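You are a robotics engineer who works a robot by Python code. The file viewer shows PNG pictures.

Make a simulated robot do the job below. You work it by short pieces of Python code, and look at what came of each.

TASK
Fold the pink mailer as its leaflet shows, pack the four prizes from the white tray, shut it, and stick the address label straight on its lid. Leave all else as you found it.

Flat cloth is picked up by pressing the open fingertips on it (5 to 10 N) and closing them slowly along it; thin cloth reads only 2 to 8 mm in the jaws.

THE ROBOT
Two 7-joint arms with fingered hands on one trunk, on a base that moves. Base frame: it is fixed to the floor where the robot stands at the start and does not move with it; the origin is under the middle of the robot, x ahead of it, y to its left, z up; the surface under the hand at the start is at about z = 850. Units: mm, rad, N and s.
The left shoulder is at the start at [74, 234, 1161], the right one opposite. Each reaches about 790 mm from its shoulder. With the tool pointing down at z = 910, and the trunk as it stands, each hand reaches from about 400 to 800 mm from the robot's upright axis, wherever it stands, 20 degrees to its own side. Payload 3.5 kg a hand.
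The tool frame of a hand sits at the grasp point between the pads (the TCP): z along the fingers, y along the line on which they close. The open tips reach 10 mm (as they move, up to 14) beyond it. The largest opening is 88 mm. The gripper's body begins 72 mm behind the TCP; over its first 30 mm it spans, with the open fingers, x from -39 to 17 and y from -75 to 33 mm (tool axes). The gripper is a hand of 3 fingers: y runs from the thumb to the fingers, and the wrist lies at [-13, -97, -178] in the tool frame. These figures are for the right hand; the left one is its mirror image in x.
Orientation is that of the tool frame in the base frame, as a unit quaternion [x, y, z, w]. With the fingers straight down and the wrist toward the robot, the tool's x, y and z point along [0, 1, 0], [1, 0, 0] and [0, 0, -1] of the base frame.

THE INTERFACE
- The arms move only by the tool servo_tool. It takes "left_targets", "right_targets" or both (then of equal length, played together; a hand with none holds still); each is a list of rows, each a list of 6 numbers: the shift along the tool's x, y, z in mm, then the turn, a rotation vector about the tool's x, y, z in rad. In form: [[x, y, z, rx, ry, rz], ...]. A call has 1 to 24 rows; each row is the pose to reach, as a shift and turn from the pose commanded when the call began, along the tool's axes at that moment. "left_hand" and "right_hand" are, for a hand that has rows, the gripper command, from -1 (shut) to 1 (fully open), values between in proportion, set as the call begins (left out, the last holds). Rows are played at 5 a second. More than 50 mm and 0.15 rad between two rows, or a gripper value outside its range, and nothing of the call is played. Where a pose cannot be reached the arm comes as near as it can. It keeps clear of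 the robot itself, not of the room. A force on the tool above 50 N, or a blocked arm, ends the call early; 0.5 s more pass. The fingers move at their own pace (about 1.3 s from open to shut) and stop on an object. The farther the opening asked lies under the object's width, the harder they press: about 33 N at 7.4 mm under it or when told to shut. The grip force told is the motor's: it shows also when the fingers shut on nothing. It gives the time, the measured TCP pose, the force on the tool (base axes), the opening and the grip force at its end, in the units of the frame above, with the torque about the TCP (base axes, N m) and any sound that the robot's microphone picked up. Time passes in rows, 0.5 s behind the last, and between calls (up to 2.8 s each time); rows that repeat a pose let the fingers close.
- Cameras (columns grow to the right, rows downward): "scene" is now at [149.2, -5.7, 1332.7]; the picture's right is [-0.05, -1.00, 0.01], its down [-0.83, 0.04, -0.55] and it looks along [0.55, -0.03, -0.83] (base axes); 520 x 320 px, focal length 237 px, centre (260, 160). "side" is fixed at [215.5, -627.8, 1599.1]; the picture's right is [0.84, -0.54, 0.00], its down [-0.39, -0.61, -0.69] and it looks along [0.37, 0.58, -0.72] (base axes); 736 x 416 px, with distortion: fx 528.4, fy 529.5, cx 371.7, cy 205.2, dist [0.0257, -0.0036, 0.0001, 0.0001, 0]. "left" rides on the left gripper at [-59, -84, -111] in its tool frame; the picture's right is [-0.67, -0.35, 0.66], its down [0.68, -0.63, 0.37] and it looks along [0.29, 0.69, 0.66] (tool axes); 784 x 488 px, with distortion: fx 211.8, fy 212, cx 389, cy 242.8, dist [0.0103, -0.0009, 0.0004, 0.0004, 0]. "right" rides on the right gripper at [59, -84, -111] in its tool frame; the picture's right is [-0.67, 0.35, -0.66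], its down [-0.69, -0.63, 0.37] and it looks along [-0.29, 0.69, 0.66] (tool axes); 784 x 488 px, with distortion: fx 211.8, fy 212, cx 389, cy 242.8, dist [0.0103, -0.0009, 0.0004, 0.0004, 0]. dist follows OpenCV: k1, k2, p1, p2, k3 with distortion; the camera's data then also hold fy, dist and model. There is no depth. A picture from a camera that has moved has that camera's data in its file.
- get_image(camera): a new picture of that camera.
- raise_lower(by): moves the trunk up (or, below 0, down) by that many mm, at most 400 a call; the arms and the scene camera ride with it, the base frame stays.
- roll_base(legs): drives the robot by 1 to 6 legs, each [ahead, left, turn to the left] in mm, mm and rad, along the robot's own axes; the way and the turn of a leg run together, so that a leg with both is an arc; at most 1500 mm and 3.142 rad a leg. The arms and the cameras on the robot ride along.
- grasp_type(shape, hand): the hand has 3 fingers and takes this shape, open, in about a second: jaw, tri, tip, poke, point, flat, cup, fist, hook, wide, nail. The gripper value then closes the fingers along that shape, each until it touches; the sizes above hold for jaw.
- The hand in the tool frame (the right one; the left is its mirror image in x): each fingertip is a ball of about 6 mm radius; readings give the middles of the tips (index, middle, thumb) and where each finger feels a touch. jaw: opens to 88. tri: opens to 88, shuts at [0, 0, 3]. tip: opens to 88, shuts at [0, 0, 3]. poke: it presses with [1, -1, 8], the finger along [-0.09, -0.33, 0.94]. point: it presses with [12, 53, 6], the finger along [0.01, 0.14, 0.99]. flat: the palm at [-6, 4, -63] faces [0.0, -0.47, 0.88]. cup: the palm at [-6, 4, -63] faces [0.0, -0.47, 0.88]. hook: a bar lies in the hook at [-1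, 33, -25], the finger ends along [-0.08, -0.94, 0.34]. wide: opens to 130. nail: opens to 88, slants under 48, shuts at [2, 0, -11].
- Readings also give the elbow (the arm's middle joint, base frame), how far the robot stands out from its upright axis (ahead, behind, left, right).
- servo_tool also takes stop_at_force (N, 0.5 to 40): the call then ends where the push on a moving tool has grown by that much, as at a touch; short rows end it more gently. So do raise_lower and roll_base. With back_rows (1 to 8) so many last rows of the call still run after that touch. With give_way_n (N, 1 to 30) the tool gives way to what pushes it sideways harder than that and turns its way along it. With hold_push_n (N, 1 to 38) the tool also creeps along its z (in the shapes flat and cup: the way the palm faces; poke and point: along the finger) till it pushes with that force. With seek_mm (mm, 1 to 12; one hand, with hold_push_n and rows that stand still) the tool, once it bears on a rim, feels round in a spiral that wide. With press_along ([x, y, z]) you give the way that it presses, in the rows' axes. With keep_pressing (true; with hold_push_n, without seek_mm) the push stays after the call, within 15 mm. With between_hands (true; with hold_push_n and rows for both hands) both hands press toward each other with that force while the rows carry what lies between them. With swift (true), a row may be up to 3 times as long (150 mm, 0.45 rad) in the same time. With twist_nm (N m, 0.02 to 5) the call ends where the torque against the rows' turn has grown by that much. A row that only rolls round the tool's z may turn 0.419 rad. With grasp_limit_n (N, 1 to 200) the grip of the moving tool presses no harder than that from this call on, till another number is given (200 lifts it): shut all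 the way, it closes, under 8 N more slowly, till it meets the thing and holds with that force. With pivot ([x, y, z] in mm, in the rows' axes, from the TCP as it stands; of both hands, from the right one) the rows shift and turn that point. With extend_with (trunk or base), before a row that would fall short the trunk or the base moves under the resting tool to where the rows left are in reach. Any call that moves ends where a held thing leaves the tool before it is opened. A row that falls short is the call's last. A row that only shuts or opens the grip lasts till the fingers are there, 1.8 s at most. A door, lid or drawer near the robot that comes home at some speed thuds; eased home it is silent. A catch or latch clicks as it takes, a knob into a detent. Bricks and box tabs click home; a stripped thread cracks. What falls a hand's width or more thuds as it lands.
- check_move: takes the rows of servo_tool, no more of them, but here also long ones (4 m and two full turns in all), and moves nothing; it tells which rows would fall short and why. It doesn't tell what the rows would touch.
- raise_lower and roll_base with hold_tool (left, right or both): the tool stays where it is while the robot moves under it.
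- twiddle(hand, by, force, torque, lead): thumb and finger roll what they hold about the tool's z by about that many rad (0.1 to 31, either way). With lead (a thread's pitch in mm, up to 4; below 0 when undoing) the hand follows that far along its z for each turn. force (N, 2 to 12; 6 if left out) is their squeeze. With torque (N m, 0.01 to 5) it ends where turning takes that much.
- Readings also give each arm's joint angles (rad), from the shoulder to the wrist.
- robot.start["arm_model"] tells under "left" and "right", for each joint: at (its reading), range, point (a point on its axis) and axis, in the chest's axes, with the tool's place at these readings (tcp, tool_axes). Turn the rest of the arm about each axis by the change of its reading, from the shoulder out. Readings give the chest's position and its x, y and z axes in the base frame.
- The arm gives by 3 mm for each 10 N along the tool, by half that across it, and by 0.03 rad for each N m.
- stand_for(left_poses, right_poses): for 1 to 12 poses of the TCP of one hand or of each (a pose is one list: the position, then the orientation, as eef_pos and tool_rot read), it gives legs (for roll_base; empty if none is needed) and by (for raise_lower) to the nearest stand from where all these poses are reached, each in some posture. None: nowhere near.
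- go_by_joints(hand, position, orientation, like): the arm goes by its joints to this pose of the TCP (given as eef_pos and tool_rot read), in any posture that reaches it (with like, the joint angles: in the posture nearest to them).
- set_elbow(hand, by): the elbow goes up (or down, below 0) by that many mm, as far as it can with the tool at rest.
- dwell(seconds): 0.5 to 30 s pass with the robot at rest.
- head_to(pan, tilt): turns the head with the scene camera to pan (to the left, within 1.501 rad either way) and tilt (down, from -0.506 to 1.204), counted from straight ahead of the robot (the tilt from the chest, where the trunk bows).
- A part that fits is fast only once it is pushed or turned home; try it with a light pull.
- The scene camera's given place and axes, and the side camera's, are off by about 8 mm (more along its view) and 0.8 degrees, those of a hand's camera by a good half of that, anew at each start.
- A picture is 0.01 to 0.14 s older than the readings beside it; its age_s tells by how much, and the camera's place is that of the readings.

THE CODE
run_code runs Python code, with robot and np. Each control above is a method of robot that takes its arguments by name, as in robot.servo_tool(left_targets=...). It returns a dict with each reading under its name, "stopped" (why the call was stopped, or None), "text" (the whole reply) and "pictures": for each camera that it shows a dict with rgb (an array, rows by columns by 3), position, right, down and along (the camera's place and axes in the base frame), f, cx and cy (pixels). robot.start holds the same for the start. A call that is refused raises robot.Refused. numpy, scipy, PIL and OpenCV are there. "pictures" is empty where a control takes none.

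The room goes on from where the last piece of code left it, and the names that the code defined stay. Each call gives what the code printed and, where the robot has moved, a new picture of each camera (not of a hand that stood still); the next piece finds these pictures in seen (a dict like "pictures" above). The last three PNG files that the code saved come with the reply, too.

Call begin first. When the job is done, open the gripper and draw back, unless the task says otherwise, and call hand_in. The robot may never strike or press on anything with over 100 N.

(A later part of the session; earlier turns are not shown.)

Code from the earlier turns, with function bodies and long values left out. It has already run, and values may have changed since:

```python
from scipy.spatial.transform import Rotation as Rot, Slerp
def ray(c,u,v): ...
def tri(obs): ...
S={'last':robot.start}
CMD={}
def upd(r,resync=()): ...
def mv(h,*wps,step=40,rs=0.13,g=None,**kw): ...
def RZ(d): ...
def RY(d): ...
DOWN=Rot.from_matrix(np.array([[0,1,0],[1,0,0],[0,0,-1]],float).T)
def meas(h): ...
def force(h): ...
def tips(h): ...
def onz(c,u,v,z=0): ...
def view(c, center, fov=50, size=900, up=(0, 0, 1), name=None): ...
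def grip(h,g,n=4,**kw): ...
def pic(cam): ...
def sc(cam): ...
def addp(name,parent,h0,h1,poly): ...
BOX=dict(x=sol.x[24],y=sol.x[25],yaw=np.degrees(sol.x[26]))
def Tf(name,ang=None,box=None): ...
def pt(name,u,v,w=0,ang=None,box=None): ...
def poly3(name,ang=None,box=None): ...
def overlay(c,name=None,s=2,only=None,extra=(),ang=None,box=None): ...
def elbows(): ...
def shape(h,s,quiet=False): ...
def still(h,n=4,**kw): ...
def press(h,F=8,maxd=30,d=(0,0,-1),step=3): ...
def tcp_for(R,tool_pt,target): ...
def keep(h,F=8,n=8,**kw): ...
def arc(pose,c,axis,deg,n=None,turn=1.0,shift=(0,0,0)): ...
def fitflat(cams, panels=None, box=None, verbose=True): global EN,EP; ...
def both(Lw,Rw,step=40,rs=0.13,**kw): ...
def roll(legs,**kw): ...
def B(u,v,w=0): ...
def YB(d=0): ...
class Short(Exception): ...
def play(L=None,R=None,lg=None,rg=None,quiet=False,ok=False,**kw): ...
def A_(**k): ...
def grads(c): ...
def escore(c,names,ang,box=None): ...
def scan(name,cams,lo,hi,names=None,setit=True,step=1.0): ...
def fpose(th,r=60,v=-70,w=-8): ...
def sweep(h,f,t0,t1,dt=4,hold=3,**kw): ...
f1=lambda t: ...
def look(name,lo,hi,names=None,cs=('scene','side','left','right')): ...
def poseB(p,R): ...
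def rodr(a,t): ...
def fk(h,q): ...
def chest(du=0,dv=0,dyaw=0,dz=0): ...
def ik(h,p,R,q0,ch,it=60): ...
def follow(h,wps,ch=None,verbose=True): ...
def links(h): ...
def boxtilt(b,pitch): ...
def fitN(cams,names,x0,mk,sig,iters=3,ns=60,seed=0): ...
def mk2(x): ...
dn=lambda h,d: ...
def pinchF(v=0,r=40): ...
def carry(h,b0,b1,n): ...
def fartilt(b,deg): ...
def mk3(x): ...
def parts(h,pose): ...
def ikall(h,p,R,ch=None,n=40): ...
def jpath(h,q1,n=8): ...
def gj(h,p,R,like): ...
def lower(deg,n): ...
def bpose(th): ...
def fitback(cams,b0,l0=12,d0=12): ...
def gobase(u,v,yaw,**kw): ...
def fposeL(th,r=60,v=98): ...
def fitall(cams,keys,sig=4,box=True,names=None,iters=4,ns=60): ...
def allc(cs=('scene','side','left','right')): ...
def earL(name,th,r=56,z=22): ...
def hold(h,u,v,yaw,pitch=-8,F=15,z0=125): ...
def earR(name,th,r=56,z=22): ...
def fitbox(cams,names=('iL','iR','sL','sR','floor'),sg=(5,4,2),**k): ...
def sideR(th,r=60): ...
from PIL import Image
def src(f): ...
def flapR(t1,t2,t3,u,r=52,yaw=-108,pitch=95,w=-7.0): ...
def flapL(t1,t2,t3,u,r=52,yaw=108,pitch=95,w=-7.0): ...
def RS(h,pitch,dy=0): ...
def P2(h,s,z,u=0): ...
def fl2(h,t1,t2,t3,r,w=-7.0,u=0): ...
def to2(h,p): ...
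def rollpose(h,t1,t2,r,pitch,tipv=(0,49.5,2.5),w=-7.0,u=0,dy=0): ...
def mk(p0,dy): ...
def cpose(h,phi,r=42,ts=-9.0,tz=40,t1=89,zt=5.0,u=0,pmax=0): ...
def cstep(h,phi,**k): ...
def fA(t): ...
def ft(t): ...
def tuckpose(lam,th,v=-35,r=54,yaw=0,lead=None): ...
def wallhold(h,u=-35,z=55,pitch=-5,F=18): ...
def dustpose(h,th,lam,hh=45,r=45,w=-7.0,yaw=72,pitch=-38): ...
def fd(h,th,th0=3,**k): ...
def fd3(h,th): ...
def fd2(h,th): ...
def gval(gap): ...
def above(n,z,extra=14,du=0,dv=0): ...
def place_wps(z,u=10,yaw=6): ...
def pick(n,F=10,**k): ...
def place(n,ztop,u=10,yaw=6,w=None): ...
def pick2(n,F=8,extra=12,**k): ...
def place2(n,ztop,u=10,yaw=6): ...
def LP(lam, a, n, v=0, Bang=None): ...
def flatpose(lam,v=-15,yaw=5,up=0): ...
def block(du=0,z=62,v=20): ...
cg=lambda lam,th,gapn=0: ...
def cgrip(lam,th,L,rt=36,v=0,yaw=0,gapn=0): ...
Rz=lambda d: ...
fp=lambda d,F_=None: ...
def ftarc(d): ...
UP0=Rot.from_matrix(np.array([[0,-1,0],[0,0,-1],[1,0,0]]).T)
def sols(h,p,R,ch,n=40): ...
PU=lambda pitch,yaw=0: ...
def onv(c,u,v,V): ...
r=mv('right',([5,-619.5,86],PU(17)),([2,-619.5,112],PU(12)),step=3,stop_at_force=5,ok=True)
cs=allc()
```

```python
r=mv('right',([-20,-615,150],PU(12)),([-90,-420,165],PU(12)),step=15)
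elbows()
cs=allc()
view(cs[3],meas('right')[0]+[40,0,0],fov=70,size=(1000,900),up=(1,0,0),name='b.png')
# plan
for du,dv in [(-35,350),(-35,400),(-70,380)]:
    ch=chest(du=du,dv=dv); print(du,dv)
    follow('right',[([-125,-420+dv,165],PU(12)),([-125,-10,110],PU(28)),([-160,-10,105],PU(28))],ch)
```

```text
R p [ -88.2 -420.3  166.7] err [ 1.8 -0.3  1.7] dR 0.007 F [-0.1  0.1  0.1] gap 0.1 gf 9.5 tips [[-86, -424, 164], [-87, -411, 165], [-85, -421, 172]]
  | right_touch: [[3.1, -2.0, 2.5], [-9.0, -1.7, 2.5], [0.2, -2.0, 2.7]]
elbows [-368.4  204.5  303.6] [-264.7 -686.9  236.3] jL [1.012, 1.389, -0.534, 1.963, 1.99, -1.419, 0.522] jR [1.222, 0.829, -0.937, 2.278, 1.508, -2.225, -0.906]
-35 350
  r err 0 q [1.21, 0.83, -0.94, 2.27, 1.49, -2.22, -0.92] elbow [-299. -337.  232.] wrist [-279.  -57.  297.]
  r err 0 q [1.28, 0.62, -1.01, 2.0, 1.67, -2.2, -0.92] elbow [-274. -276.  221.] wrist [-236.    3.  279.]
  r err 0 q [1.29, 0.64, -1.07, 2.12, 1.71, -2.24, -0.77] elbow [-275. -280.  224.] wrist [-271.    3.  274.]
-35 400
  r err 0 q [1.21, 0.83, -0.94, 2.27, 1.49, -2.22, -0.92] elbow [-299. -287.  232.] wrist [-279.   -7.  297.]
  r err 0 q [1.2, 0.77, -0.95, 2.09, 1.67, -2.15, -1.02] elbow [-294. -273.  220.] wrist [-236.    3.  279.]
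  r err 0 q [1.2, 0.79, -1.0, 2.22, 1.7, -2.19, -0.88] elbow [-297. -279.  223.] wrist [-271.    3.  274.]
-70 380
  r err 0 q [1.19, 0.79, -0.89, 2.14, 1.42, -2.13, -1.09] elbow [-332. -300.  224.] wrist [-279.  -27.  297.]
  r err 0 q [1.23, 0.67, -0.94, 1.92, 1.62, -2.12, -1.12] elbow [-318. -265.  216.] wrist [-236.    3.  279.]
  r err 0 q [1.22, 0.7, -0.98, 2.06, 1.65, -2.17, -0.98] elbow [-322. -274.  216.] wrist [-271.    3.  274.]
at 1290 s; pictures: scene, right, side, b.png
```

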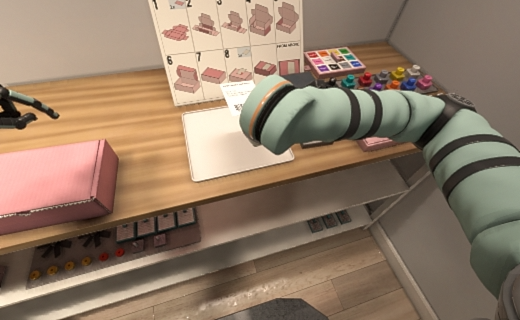

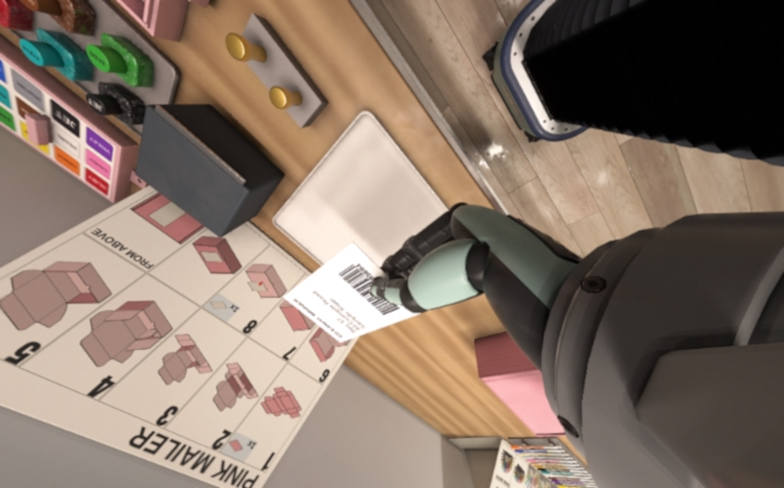

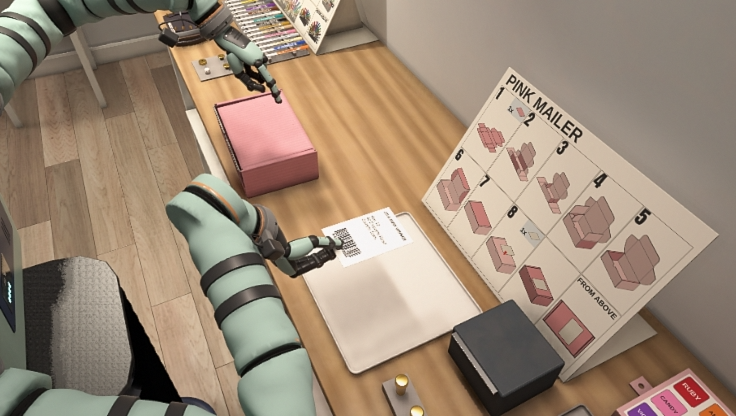

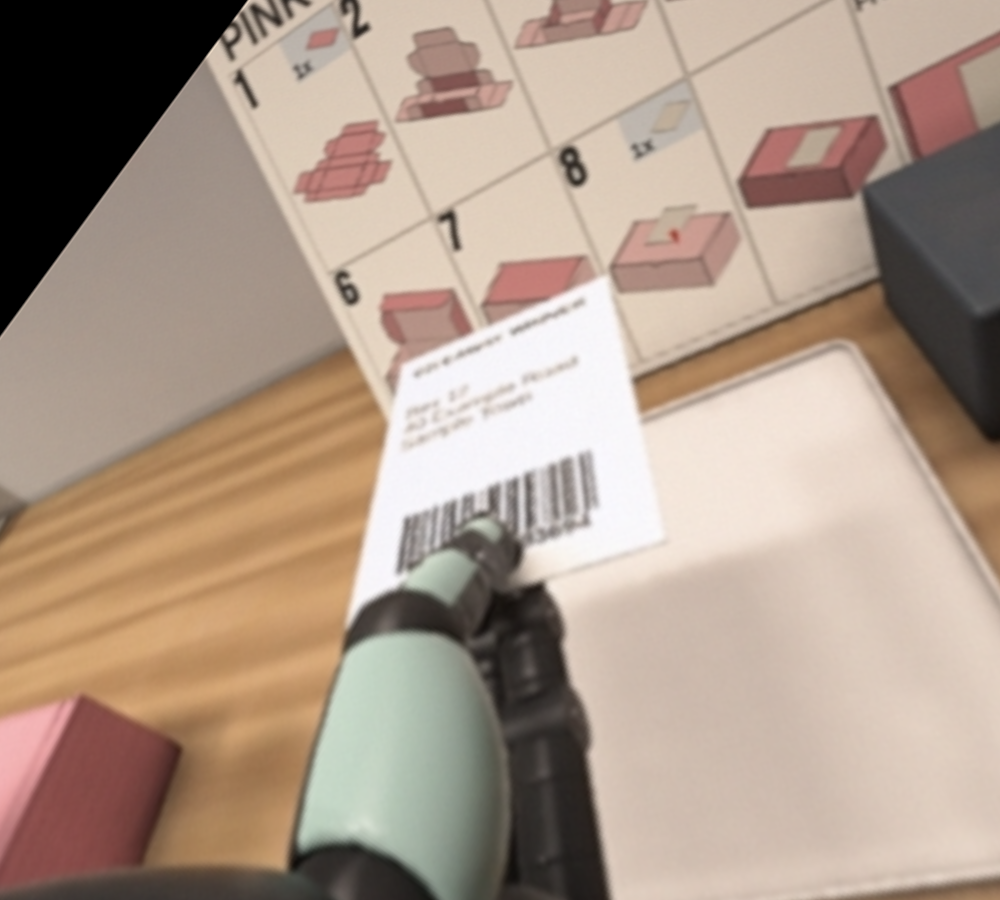

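```python
print(onz(cs[1],103,125,-850),onz(cs[1],18,122,-850))
r=gobase(-622,70,0)
upd(robot.head_to(pan=-0.1,tilt=0.8))
print(meas('right')[0],meas('left')[0])
```

```text
[-493.6 1547.2 -850. ] [-852.5 1743.9 -850. ]
base [-621.5   65. ] -1.2 None
[-125.8  -58.4  165.1] [-124.2  313.1  200.6]
at 1294 s; pictures: scene, right, left, side
```

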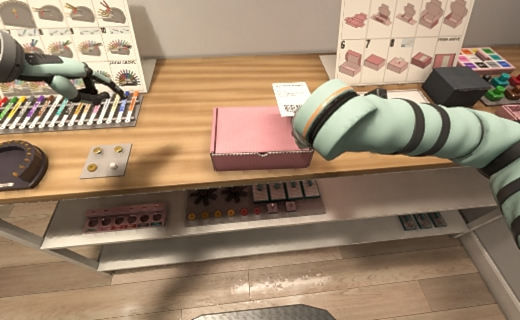

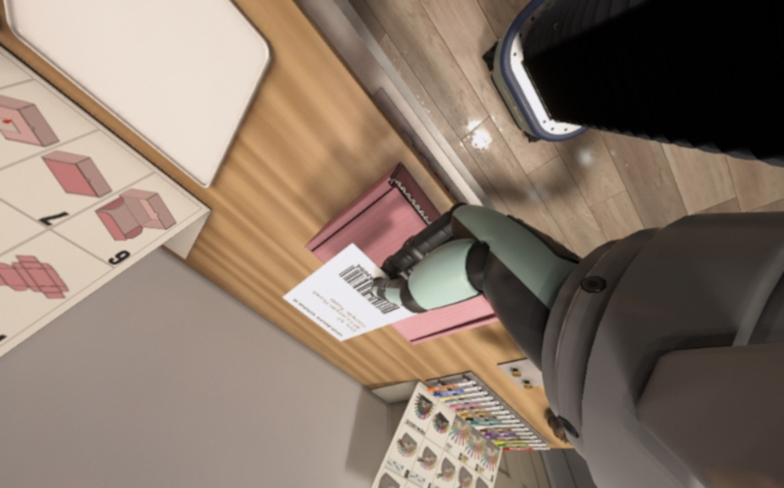

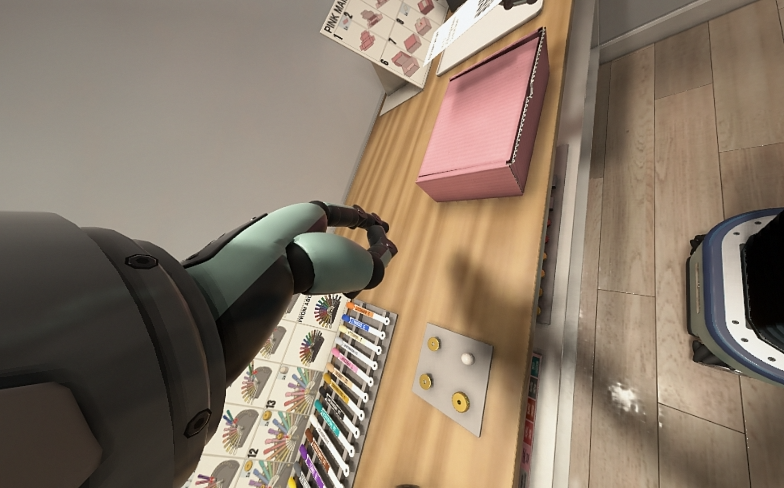

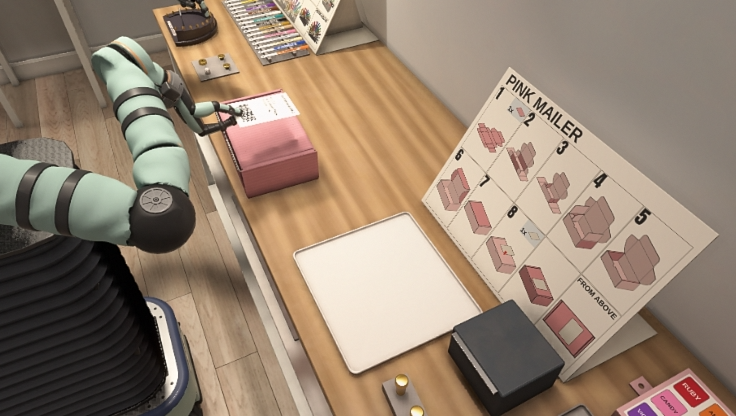

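```python
CMD['left']=meas('left'); CMD['right']=meas('right')
shape('left','jaw')
follow('left',[([-60,220,190],RZ(-60)*DOWN),([-10,150,150],RZ(-80)*DOWN),([-20,-5,120],RZ(-90)*DOWN),([-20,-5,84],RZ(-90)*DOWN)])
r=mv('left',([-60,220,190],RZ(-60)*DOWN),([0,150,150],RZ(-80)*DOWN),g=gval(30))
p=B(-49,-20,140)
r=mv('right',(p,PU(20,BOX['yaw'])),step=10,rs=0.05)
cs=allc()
Image.fromarray(cs[2]['rgb']).resize((1568,976),Image.BICUBIC).save('c.png')
view(cs[1],B(0,0,90),fov=16,size=(1000,900),name='a.png')
```

```text
L p [-124.1  313.1  200.6] err [0.1 0.  0. ] dR 0.000 F [-0.1  0.5 -0.4] gap 79.2 gf 0.1 tips [[-89, 277, 198], [-86, 293, 197], [-158, 341, 197]]
  | right_touch: [[2.7, -2.7, 1.8], [-9.4, -2.6, 2.2], [0.0, -2.4, 2.6]]
  l err 0 q [1.24, 0.97, -0.67, 1.59, 2.02, -1.57, 0.22] elbow [-305.  482.  267.] wrist [-98. 310. 368.]
  l err 0 q [1.37, 0.62, -0.7, 1.07, 2.1, -1.68, -0.26] elbow [-258.  382.  256.] wrist [-15. 248. 328.]
  l err 0 q [1.56, 0.19, -0.74, 0.62, 2.01, -1.59, -0.48] elbow [-250.  243.  270.] wrist [ -7.  92. 298.]
  l err 0 q [1.51, 0.17, -0.75, 0.59, 1.97, -1.53, -0.56] elbow [-254.  239.  254.] wrist [ -7.  92. 262.]
L p [  1.5 150.3 150.4] err [1.5 0.3 0.4] dR 0.004 F [0.3 0.  0.2] gap 30.7 gf 0.1 tips [[0, 129, 148], [14, 131, 148], [-2, 171, 149]]
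  | right_touch: [[2.4, -1.5, 1.7], [-10.0, -1.4, 2.1], [0.2, -2.5, 3.7]]
R p [-122.1   -8.   142. ] err [-0.5 -0.2  2. ] dR 0.001 F [-0.9 -1.3  0.7] gap 0.1 gf 10.5 tips [[-120, -12, 139], [-120, 2, 139], [-117, -7, 146]]
  | right_touch: [[3.1, -2.0, 2.9], [-9.9, -1.8, 2.4], [-0.4, -1.5, 2.9]]
at 1298 s; pictures: scene, right, left, side, c.png, a.png
```

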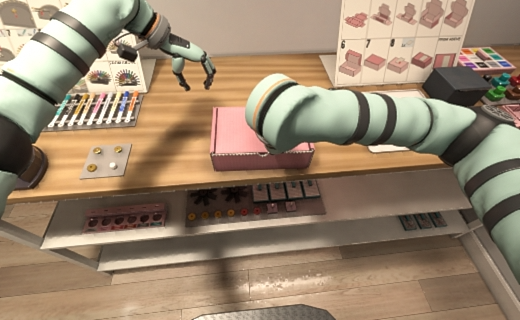

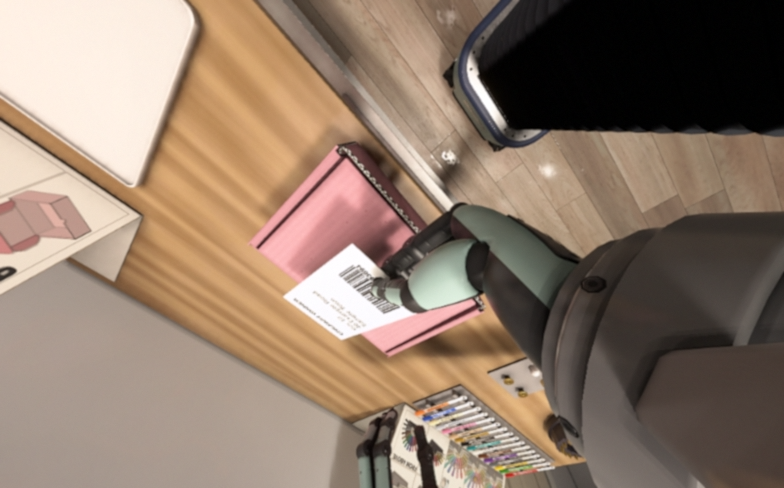

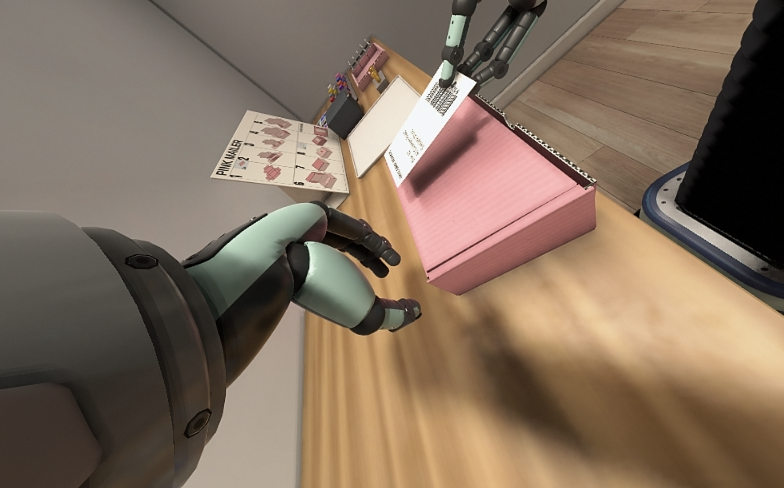

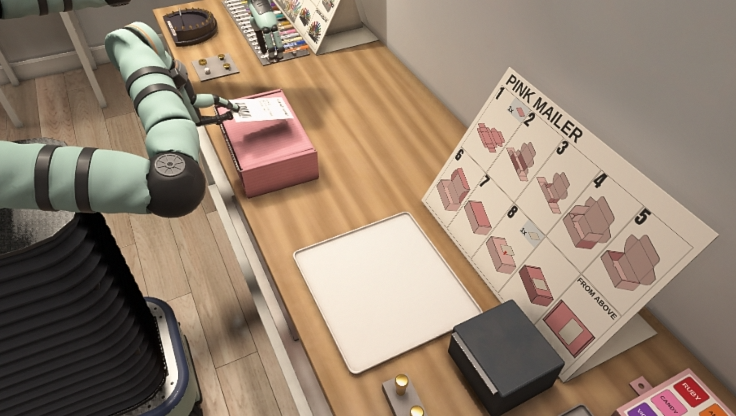

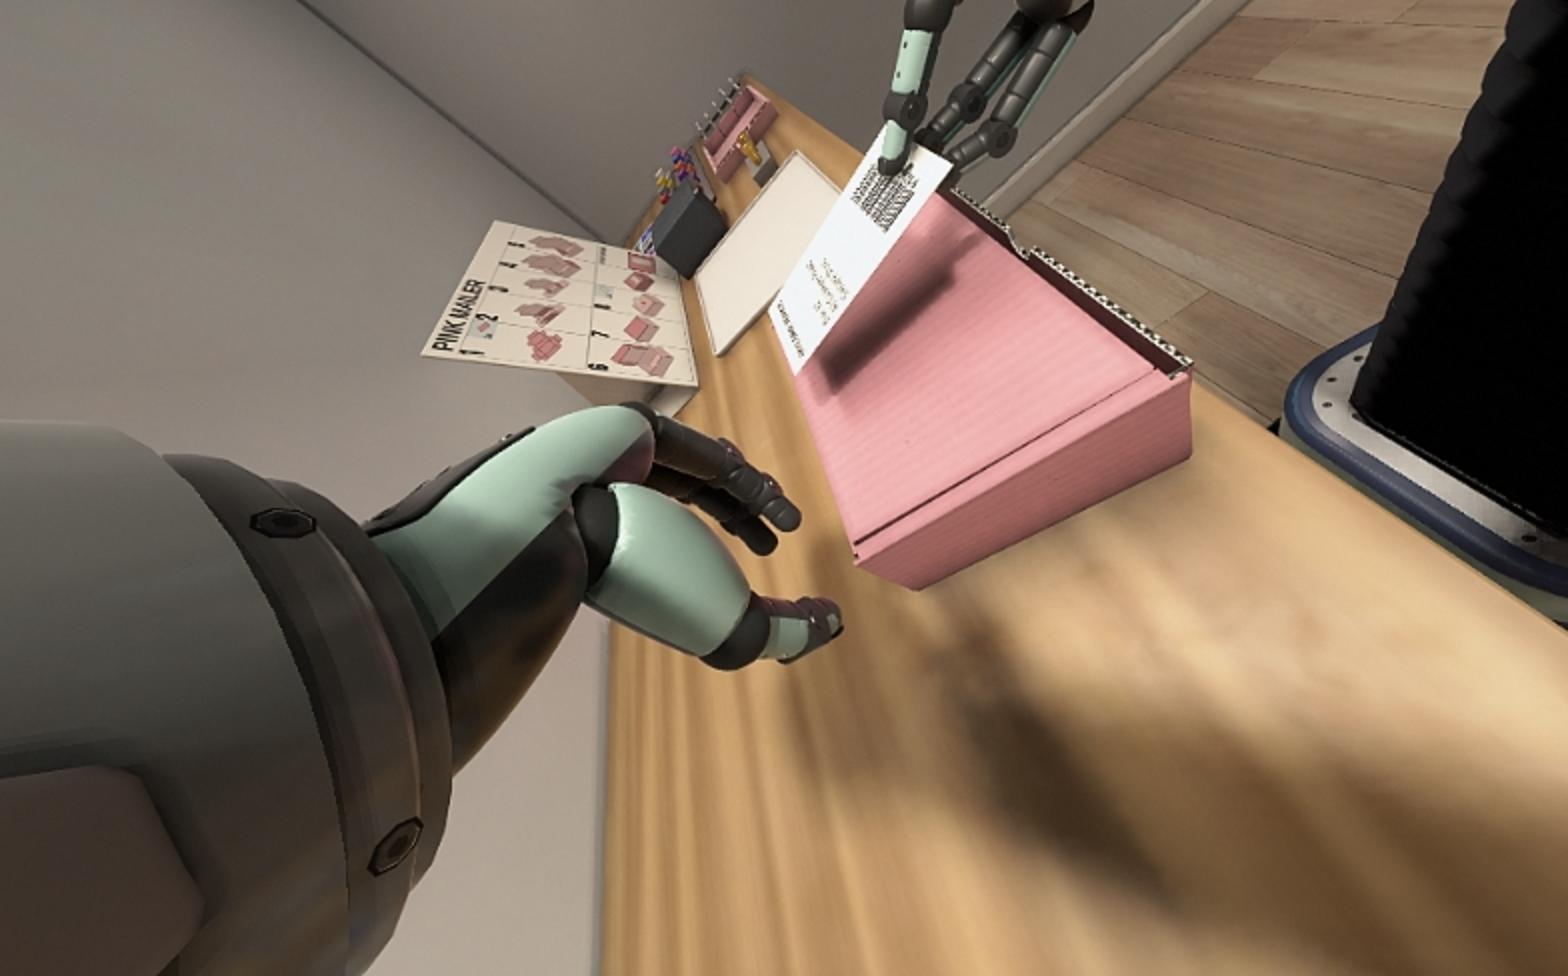

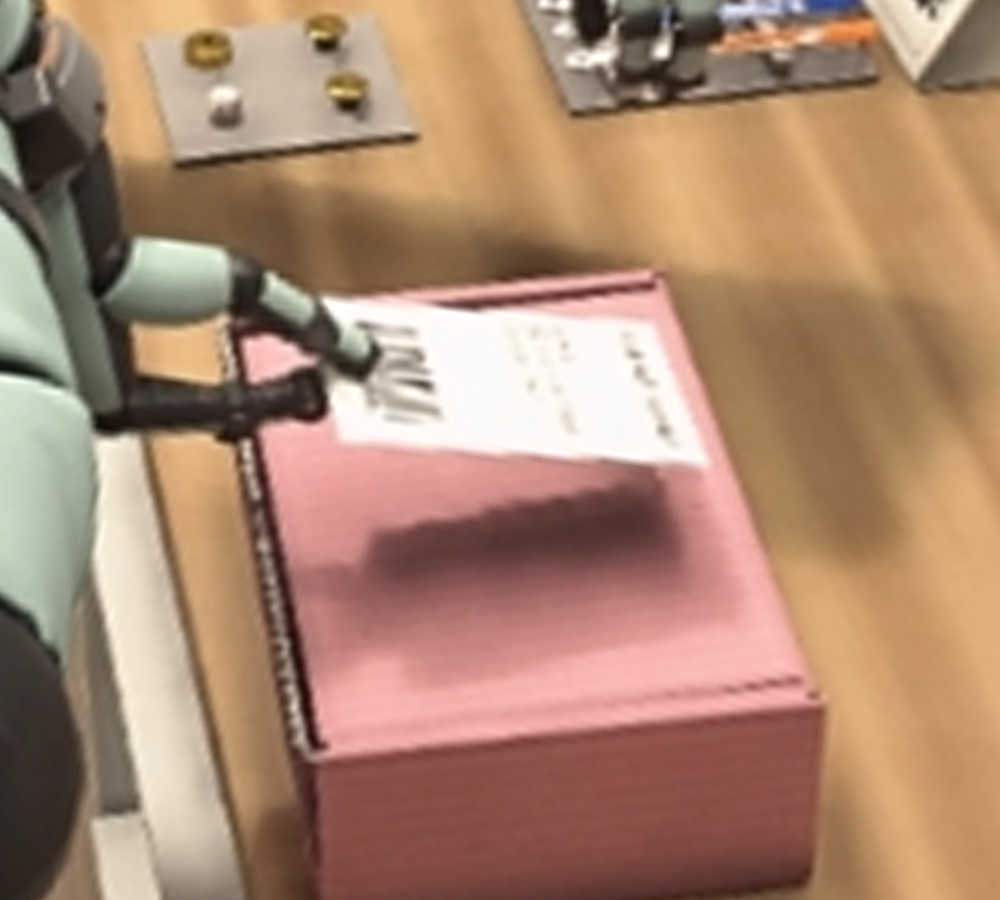

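```python
vl=view(cs[2],B(0,10,85),fov=56,size=(1200,1000),name='c.png')
vr=view(cs[3],B(0,0,85),fov=84,size=(1400,1000),up=(1,0,0),name='b.png')
vd=view(cs[1],B(0,0,90),fov=16,size=(1000,900))
```

```text
at 1298 s; pictures: c.png, b.png
```

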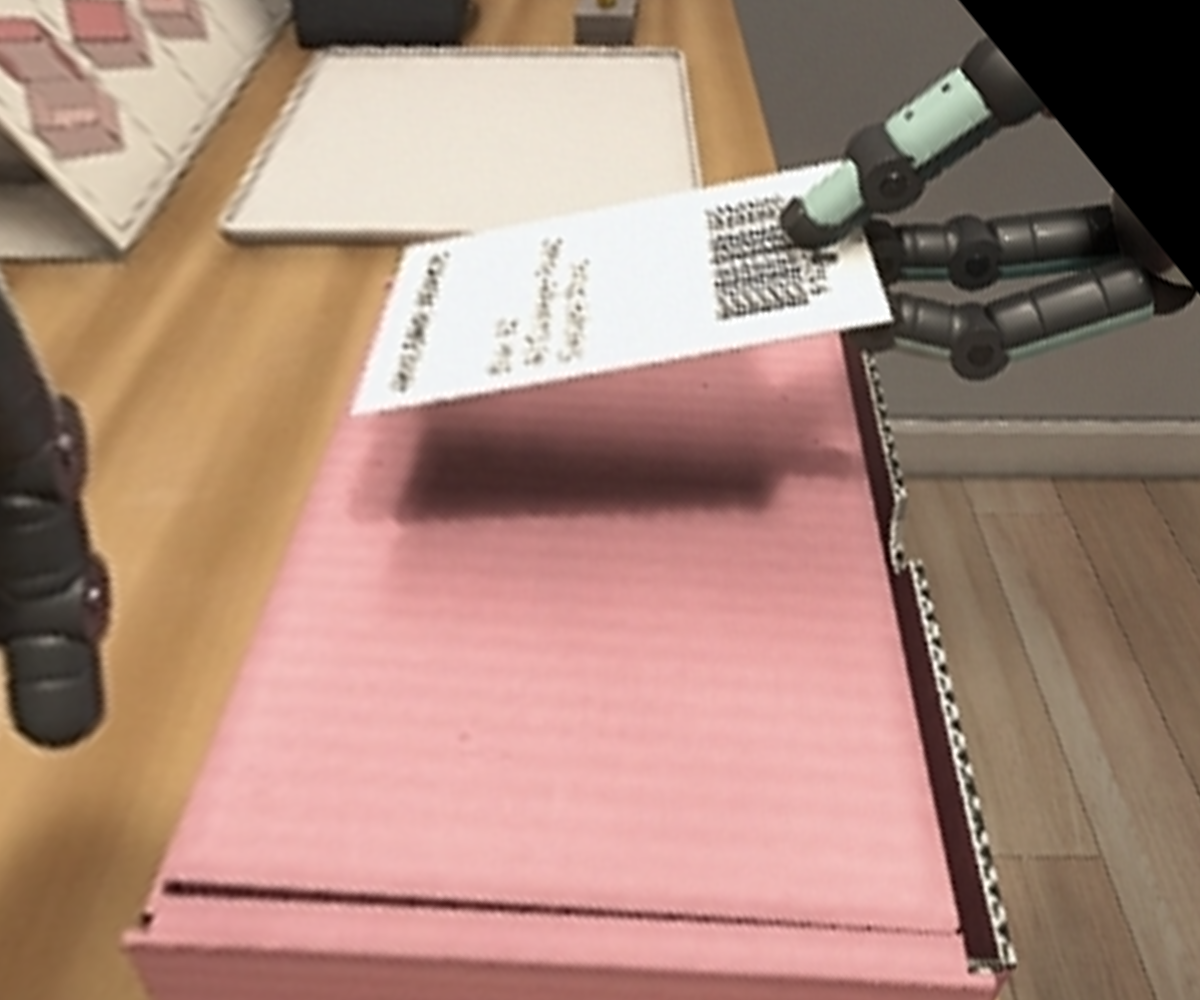

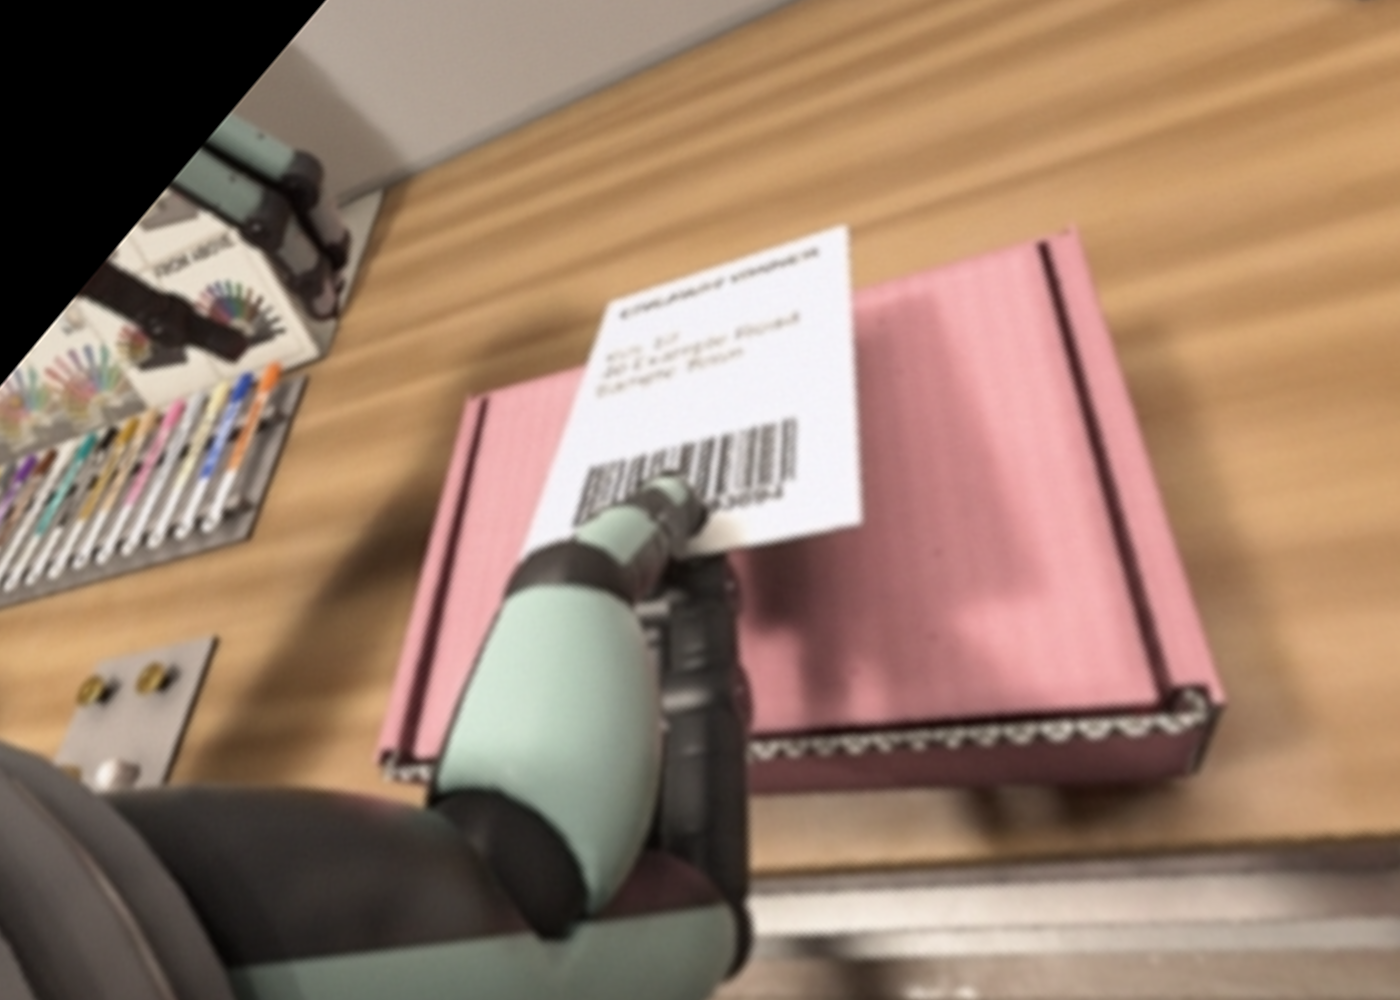

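```python
from scipy.optimize import least_squares
def fitrect(obs,w,l,x0,flat=False):
    # obs: {corner:[(cam,u,v)]}; corners FL,FR,NL,NR ; l along x, w along y
    C=dict(FL=[l/2,w/2,0],FR=[l/2,-w/2,0],NL=[-l/2,w/2,0],NR=[-l/2,-w/2,0])
    def res(x):
        R=Rot.from_euler('ZYX',x[3:],degrees=True); o=[]
        for k,ob in obs.items():
            P=x[:3]+R.apply(C[k])
            for c,u,v in ob: o+=list(np.cross(P-c['position'],ray(c,u,v)))
        if flat: o+=[3*x[4],3*x[5],2*(x[2]-x0[2])]
        return o
    s=least_squares(res,x0); return s.x,np.sqrt(np.mean(np.square(s.fun)))
LAB={'FL':[(vl,351,416),(vr,610,303),(vd,653,323)],'FR':[(vl,407,246),(vr,848,225),(vd,710,468)],'NR':[(vr,862,523),(vd,340,441)],'NL':[(vl,892,321),(vd,321,296)]}
LID={'FL':[(vl,165,881),(vr,490,397),(vd,657,288)],'NL':[(vl,958,930),(vr,414,758)],'FR':[(vr,1036,243),(vd,803,678)],'NR':[(vr,1160,705),(vd,318,742)]}
for n,O in(('label',LAB),('lid',LID)):
    for k in O: p_,e=tri(O[k]); print(n,k,p_.round(1),np.round(e,1))
xl,e=fitrect(LAB,76.2,114.3,[-70,-10,130,0,10,0]); print('label',xl.round(2),e)
xd,e=fitrect(LID,210,144,[-70,10,74,0,0,0]); print('lid',xd.round(2),e)
only=lambda O,c:{k:[o for o in v if o[0] is c] for k,v in O.items()}
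print('right only: label',fitrect(only(LAB,vr),76.2,114.3,xl)[0].round(2),'lid',fitrect(only(LID,vr),210,144,xd)[0].round(2))
print('left only: label',fitrect(only(LAB,vl),76.2,114.3,xl)[0].round(2))
p,R=meas('right'); print(p,(R*UP0.inv()).as_euler('ZYX',degrees=True))
```

```text
label FL [-17.   27.7 118. ] [2.6 3.5 1.6]
label FR [-19.1 -49.1 117.9] [2.3 3.2 1.6]
label NR [-130.4  -49.   146.7] [2.1 2.1]
label NL [-126.2   32.2  141.8] [2.9 2.9]
lid FL [  8.2 111.9  73.4] [1.8 3.6 2.5]
lid NL [-134.5  119.6   68.4] [1.8 1.8]
lid FR [  -3.8 -100.7   77.4] [1.8 1.8]
lid NR [-146.7  -93.9   72.6] [2. 2.]
label [-73.   -9.4 130.3  -1.5  13.   -0.5] 1.6749444438184729
lid [-69.1   9.4  72.4  -3.   -2.1  -0.7] 1.4965127099986832
right only: label [-70.8 -11.  132.4  -1.2  13.2   0.3] lid [-67.2   7.7  73.8  -2.8  -1.7  -0.2]
left only: label [-74.5  -7.6 128.9  -1.5  12.9  -0.3]
[-122.1   -8.   142. ] [-2.3 20.  -0.1]
at 1298 s; pictures: none, as the robot has not moved
```

```python
prof={}
for k,uv in dict(dip=(885,347),m=(930,357),pip=(978,380),mid=(1060,345),mcp=(1170,316)).items():
    w=onv(vl,*uv,p[1]+10); prof[k]=R.inv().apply(w-p); print(k,(w-p).round(0),prof[k].round(0))
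print('thumb chk',onv(vl,806,224,p[1]),tips('right')[2])
# label frame in the tool (mean of the two fits)
xlab=np.array([-72.3,-10.0,131,-1.4,13.1,0]); xlid=np.array([-68.5,8.8,73,-2.9,0,0])
Rlab=Rot.from_euler('ZYX',xlab[3:],degrees=True); Rtl=R.inv()*Rlab; ptl=R.inv().apply(xlab[:3]-p); print(ptl)
Rd=RZ(xlid[3]); FARC=xlid[:3]+Rd.apply([55.3,-20.5,0]); FARC[2]=75.5; print(FARC)
def lab_pose(phi,up=0,du=0,dv=0,dyaw=0):
    Rl=RZ(xlid[3]+dyaw)*RY(phi); c=FARC+Rd.apply([du,dv,up])-Rl.apply([57.15,0,0]); Rt=Rl*Rtl.inv()
    return c-Rt.apply(ptl),Rt
for phi in (13,15,17,19,21):
    pp,RR=lab_pose(phi); print(phi,pp.round(1),{k:(pp+RR.apply(v))[[0,2]].round(0).tolist() for k,v in prof.items()})
print('front wall u at this v',B(-75,-20,73))
```

```text
dip [-16.  10. -26.] [-9. 30. -6.]
m [-27.  10. -28.] [ -9.  36. -16.]
pip [-39.  10. -35.] [ -8.  46. -25.]
mid [-56.  10. -25.] [ -8.  43. -44.]
mcp [-79.  10. -17.] [ -7.  43. -69.]
thumb chk [-117.5   -8.   142.4] [-117.3   -6.8  146.5]
[-0.  -6.7 50.5]
[-14.3 -14.5  75.5]
13 [-119.6   -8.4   99.3] {'dip': [-135.0, 74.0], 'm': [-146.0, 71.0], 'pip': [-158.0, 64.0], 'mid': [-175.0, 74.0], 'mcp': [-198.0, 82.0]}
15 [-118.7   -8.4  102.9] {'dip': [-135.0, 78.0], 'm': [-146.0, 75.0], 'pip': [-159.0, 69.0], 'mid': [-175.0, 80.0], 'mcp': [-198.0, 88.0]}
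17 [-117.7   -8.5  106.6] {'dip': [-135.0, 82.0], 'm': [-146.0, 80.0], 'pip': [-159.0, 75.0], 'mid': [-175.0, 85.0], 'mcp': [-197.0, 95.0]}
19 [-116.6   -8.5  110.2] {'dip': [-134.0, 86.0], 'm': [-146.0, 85.0], 'pip': [-159.0, 80.0], 'mid': [-175.0, 91.0], 'mcp': [-197.0, 101.0]}
21 [-115.3   -8.6  113.7] {'dip': [-134.0, 91.0], 'm': [-145.0, 89.0], 'pip': [-159.0, 85.0], 'mid': [-174.0, 97.0], 'mcp': [-196.0, 108.0]}
front wall u at this v [-147.5   -6.8   73. ]
at 1298 s; pictures: none, as the robot has not moved
```

```python
shape('left','tip'); r=grip('left',gval(36),6); print(S['last']['left_fingertips'])
r=mv('right',lab_pose(17,up=20),lab_pose(17,up=7),step=4,rs=0.03,stop_at_force=2.5)
r=mv('left',([10,90,130],RZ(-90)*DOWN),step=15)
cs=allc()
vl=view(cs[2],B(0,0,85),fov=70,size=(1200,1000),name='c.png')
vr=view(cs[3],B(0,0,85),fov=100,size=(1400,1000),up=(1,0,0),name='b.png')
vd=view(cs[1],B(0,0,80),fov=16,size=(1000,900),name='a.png')
```

```text
L p [  1.1 151.2 148.7] err [ 0.5  1.1 -1.5] dR 0.002 F [ 0.2  1.  -0.1] gap 83.5 gf 0.0 tips [[9, 103, 147], [9, 155, 185], [-7, 201, 147]]
  | right_touch: [[2.7, -1.4, 2.3], [-9.8, -1.9, 1.7], [-1.5, -1.8, 3.3]]
L p [  1.2 151.2 148.7] err [ 0.6  1.1 -1.5] dR 0.002 F [ 0.2  0.2 -0. ] gap 36.9 gf 0.1 tips [[5, 128, 146], [9, 155, 188], [-2, 176, 147]]
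  | right_touch: [[3.9, -2.5, 3.4], [-10.3, -1.9, 2.7], [-1.2, -2.0, 3.0]]
[[-0.1, 23.8, 3.1], [8.7, -2.8, -38.8], [1.1, -24.8, 2.2]]
R p [-118.5   -7.1  114.1] err [-0.8  1.4  0.5] dR 0.004 F [ 0.3 -0.8 -0.2] gap 0.1 gf 9.7 tips [[-117, -11, 111], [-117, 3, 111], [-113, -6, 118]]
  | right_touch: [[3.2, -1.2, 1.2], [-9.7, -2.2, 1.8], [-0.1, -2.1, 2.7]]
L p [  9.9  89.1 131.5] err [-0.1 -0.9  1.5] dR 0.004 F [-0.  -0.5 -0.3] gap 36.9 gf 0.1 tips [[10, 65, 128], [18, 92, 170], [11, 114, 129]]
  | right_touch: [[3.4, -2.2, 2.0], [-10.0, -2.1, 2.2], [0.3, -2.1, 3.2]]
at 1306 s; pictures: scene, right, left, side, c.png, b.png, a.png
```

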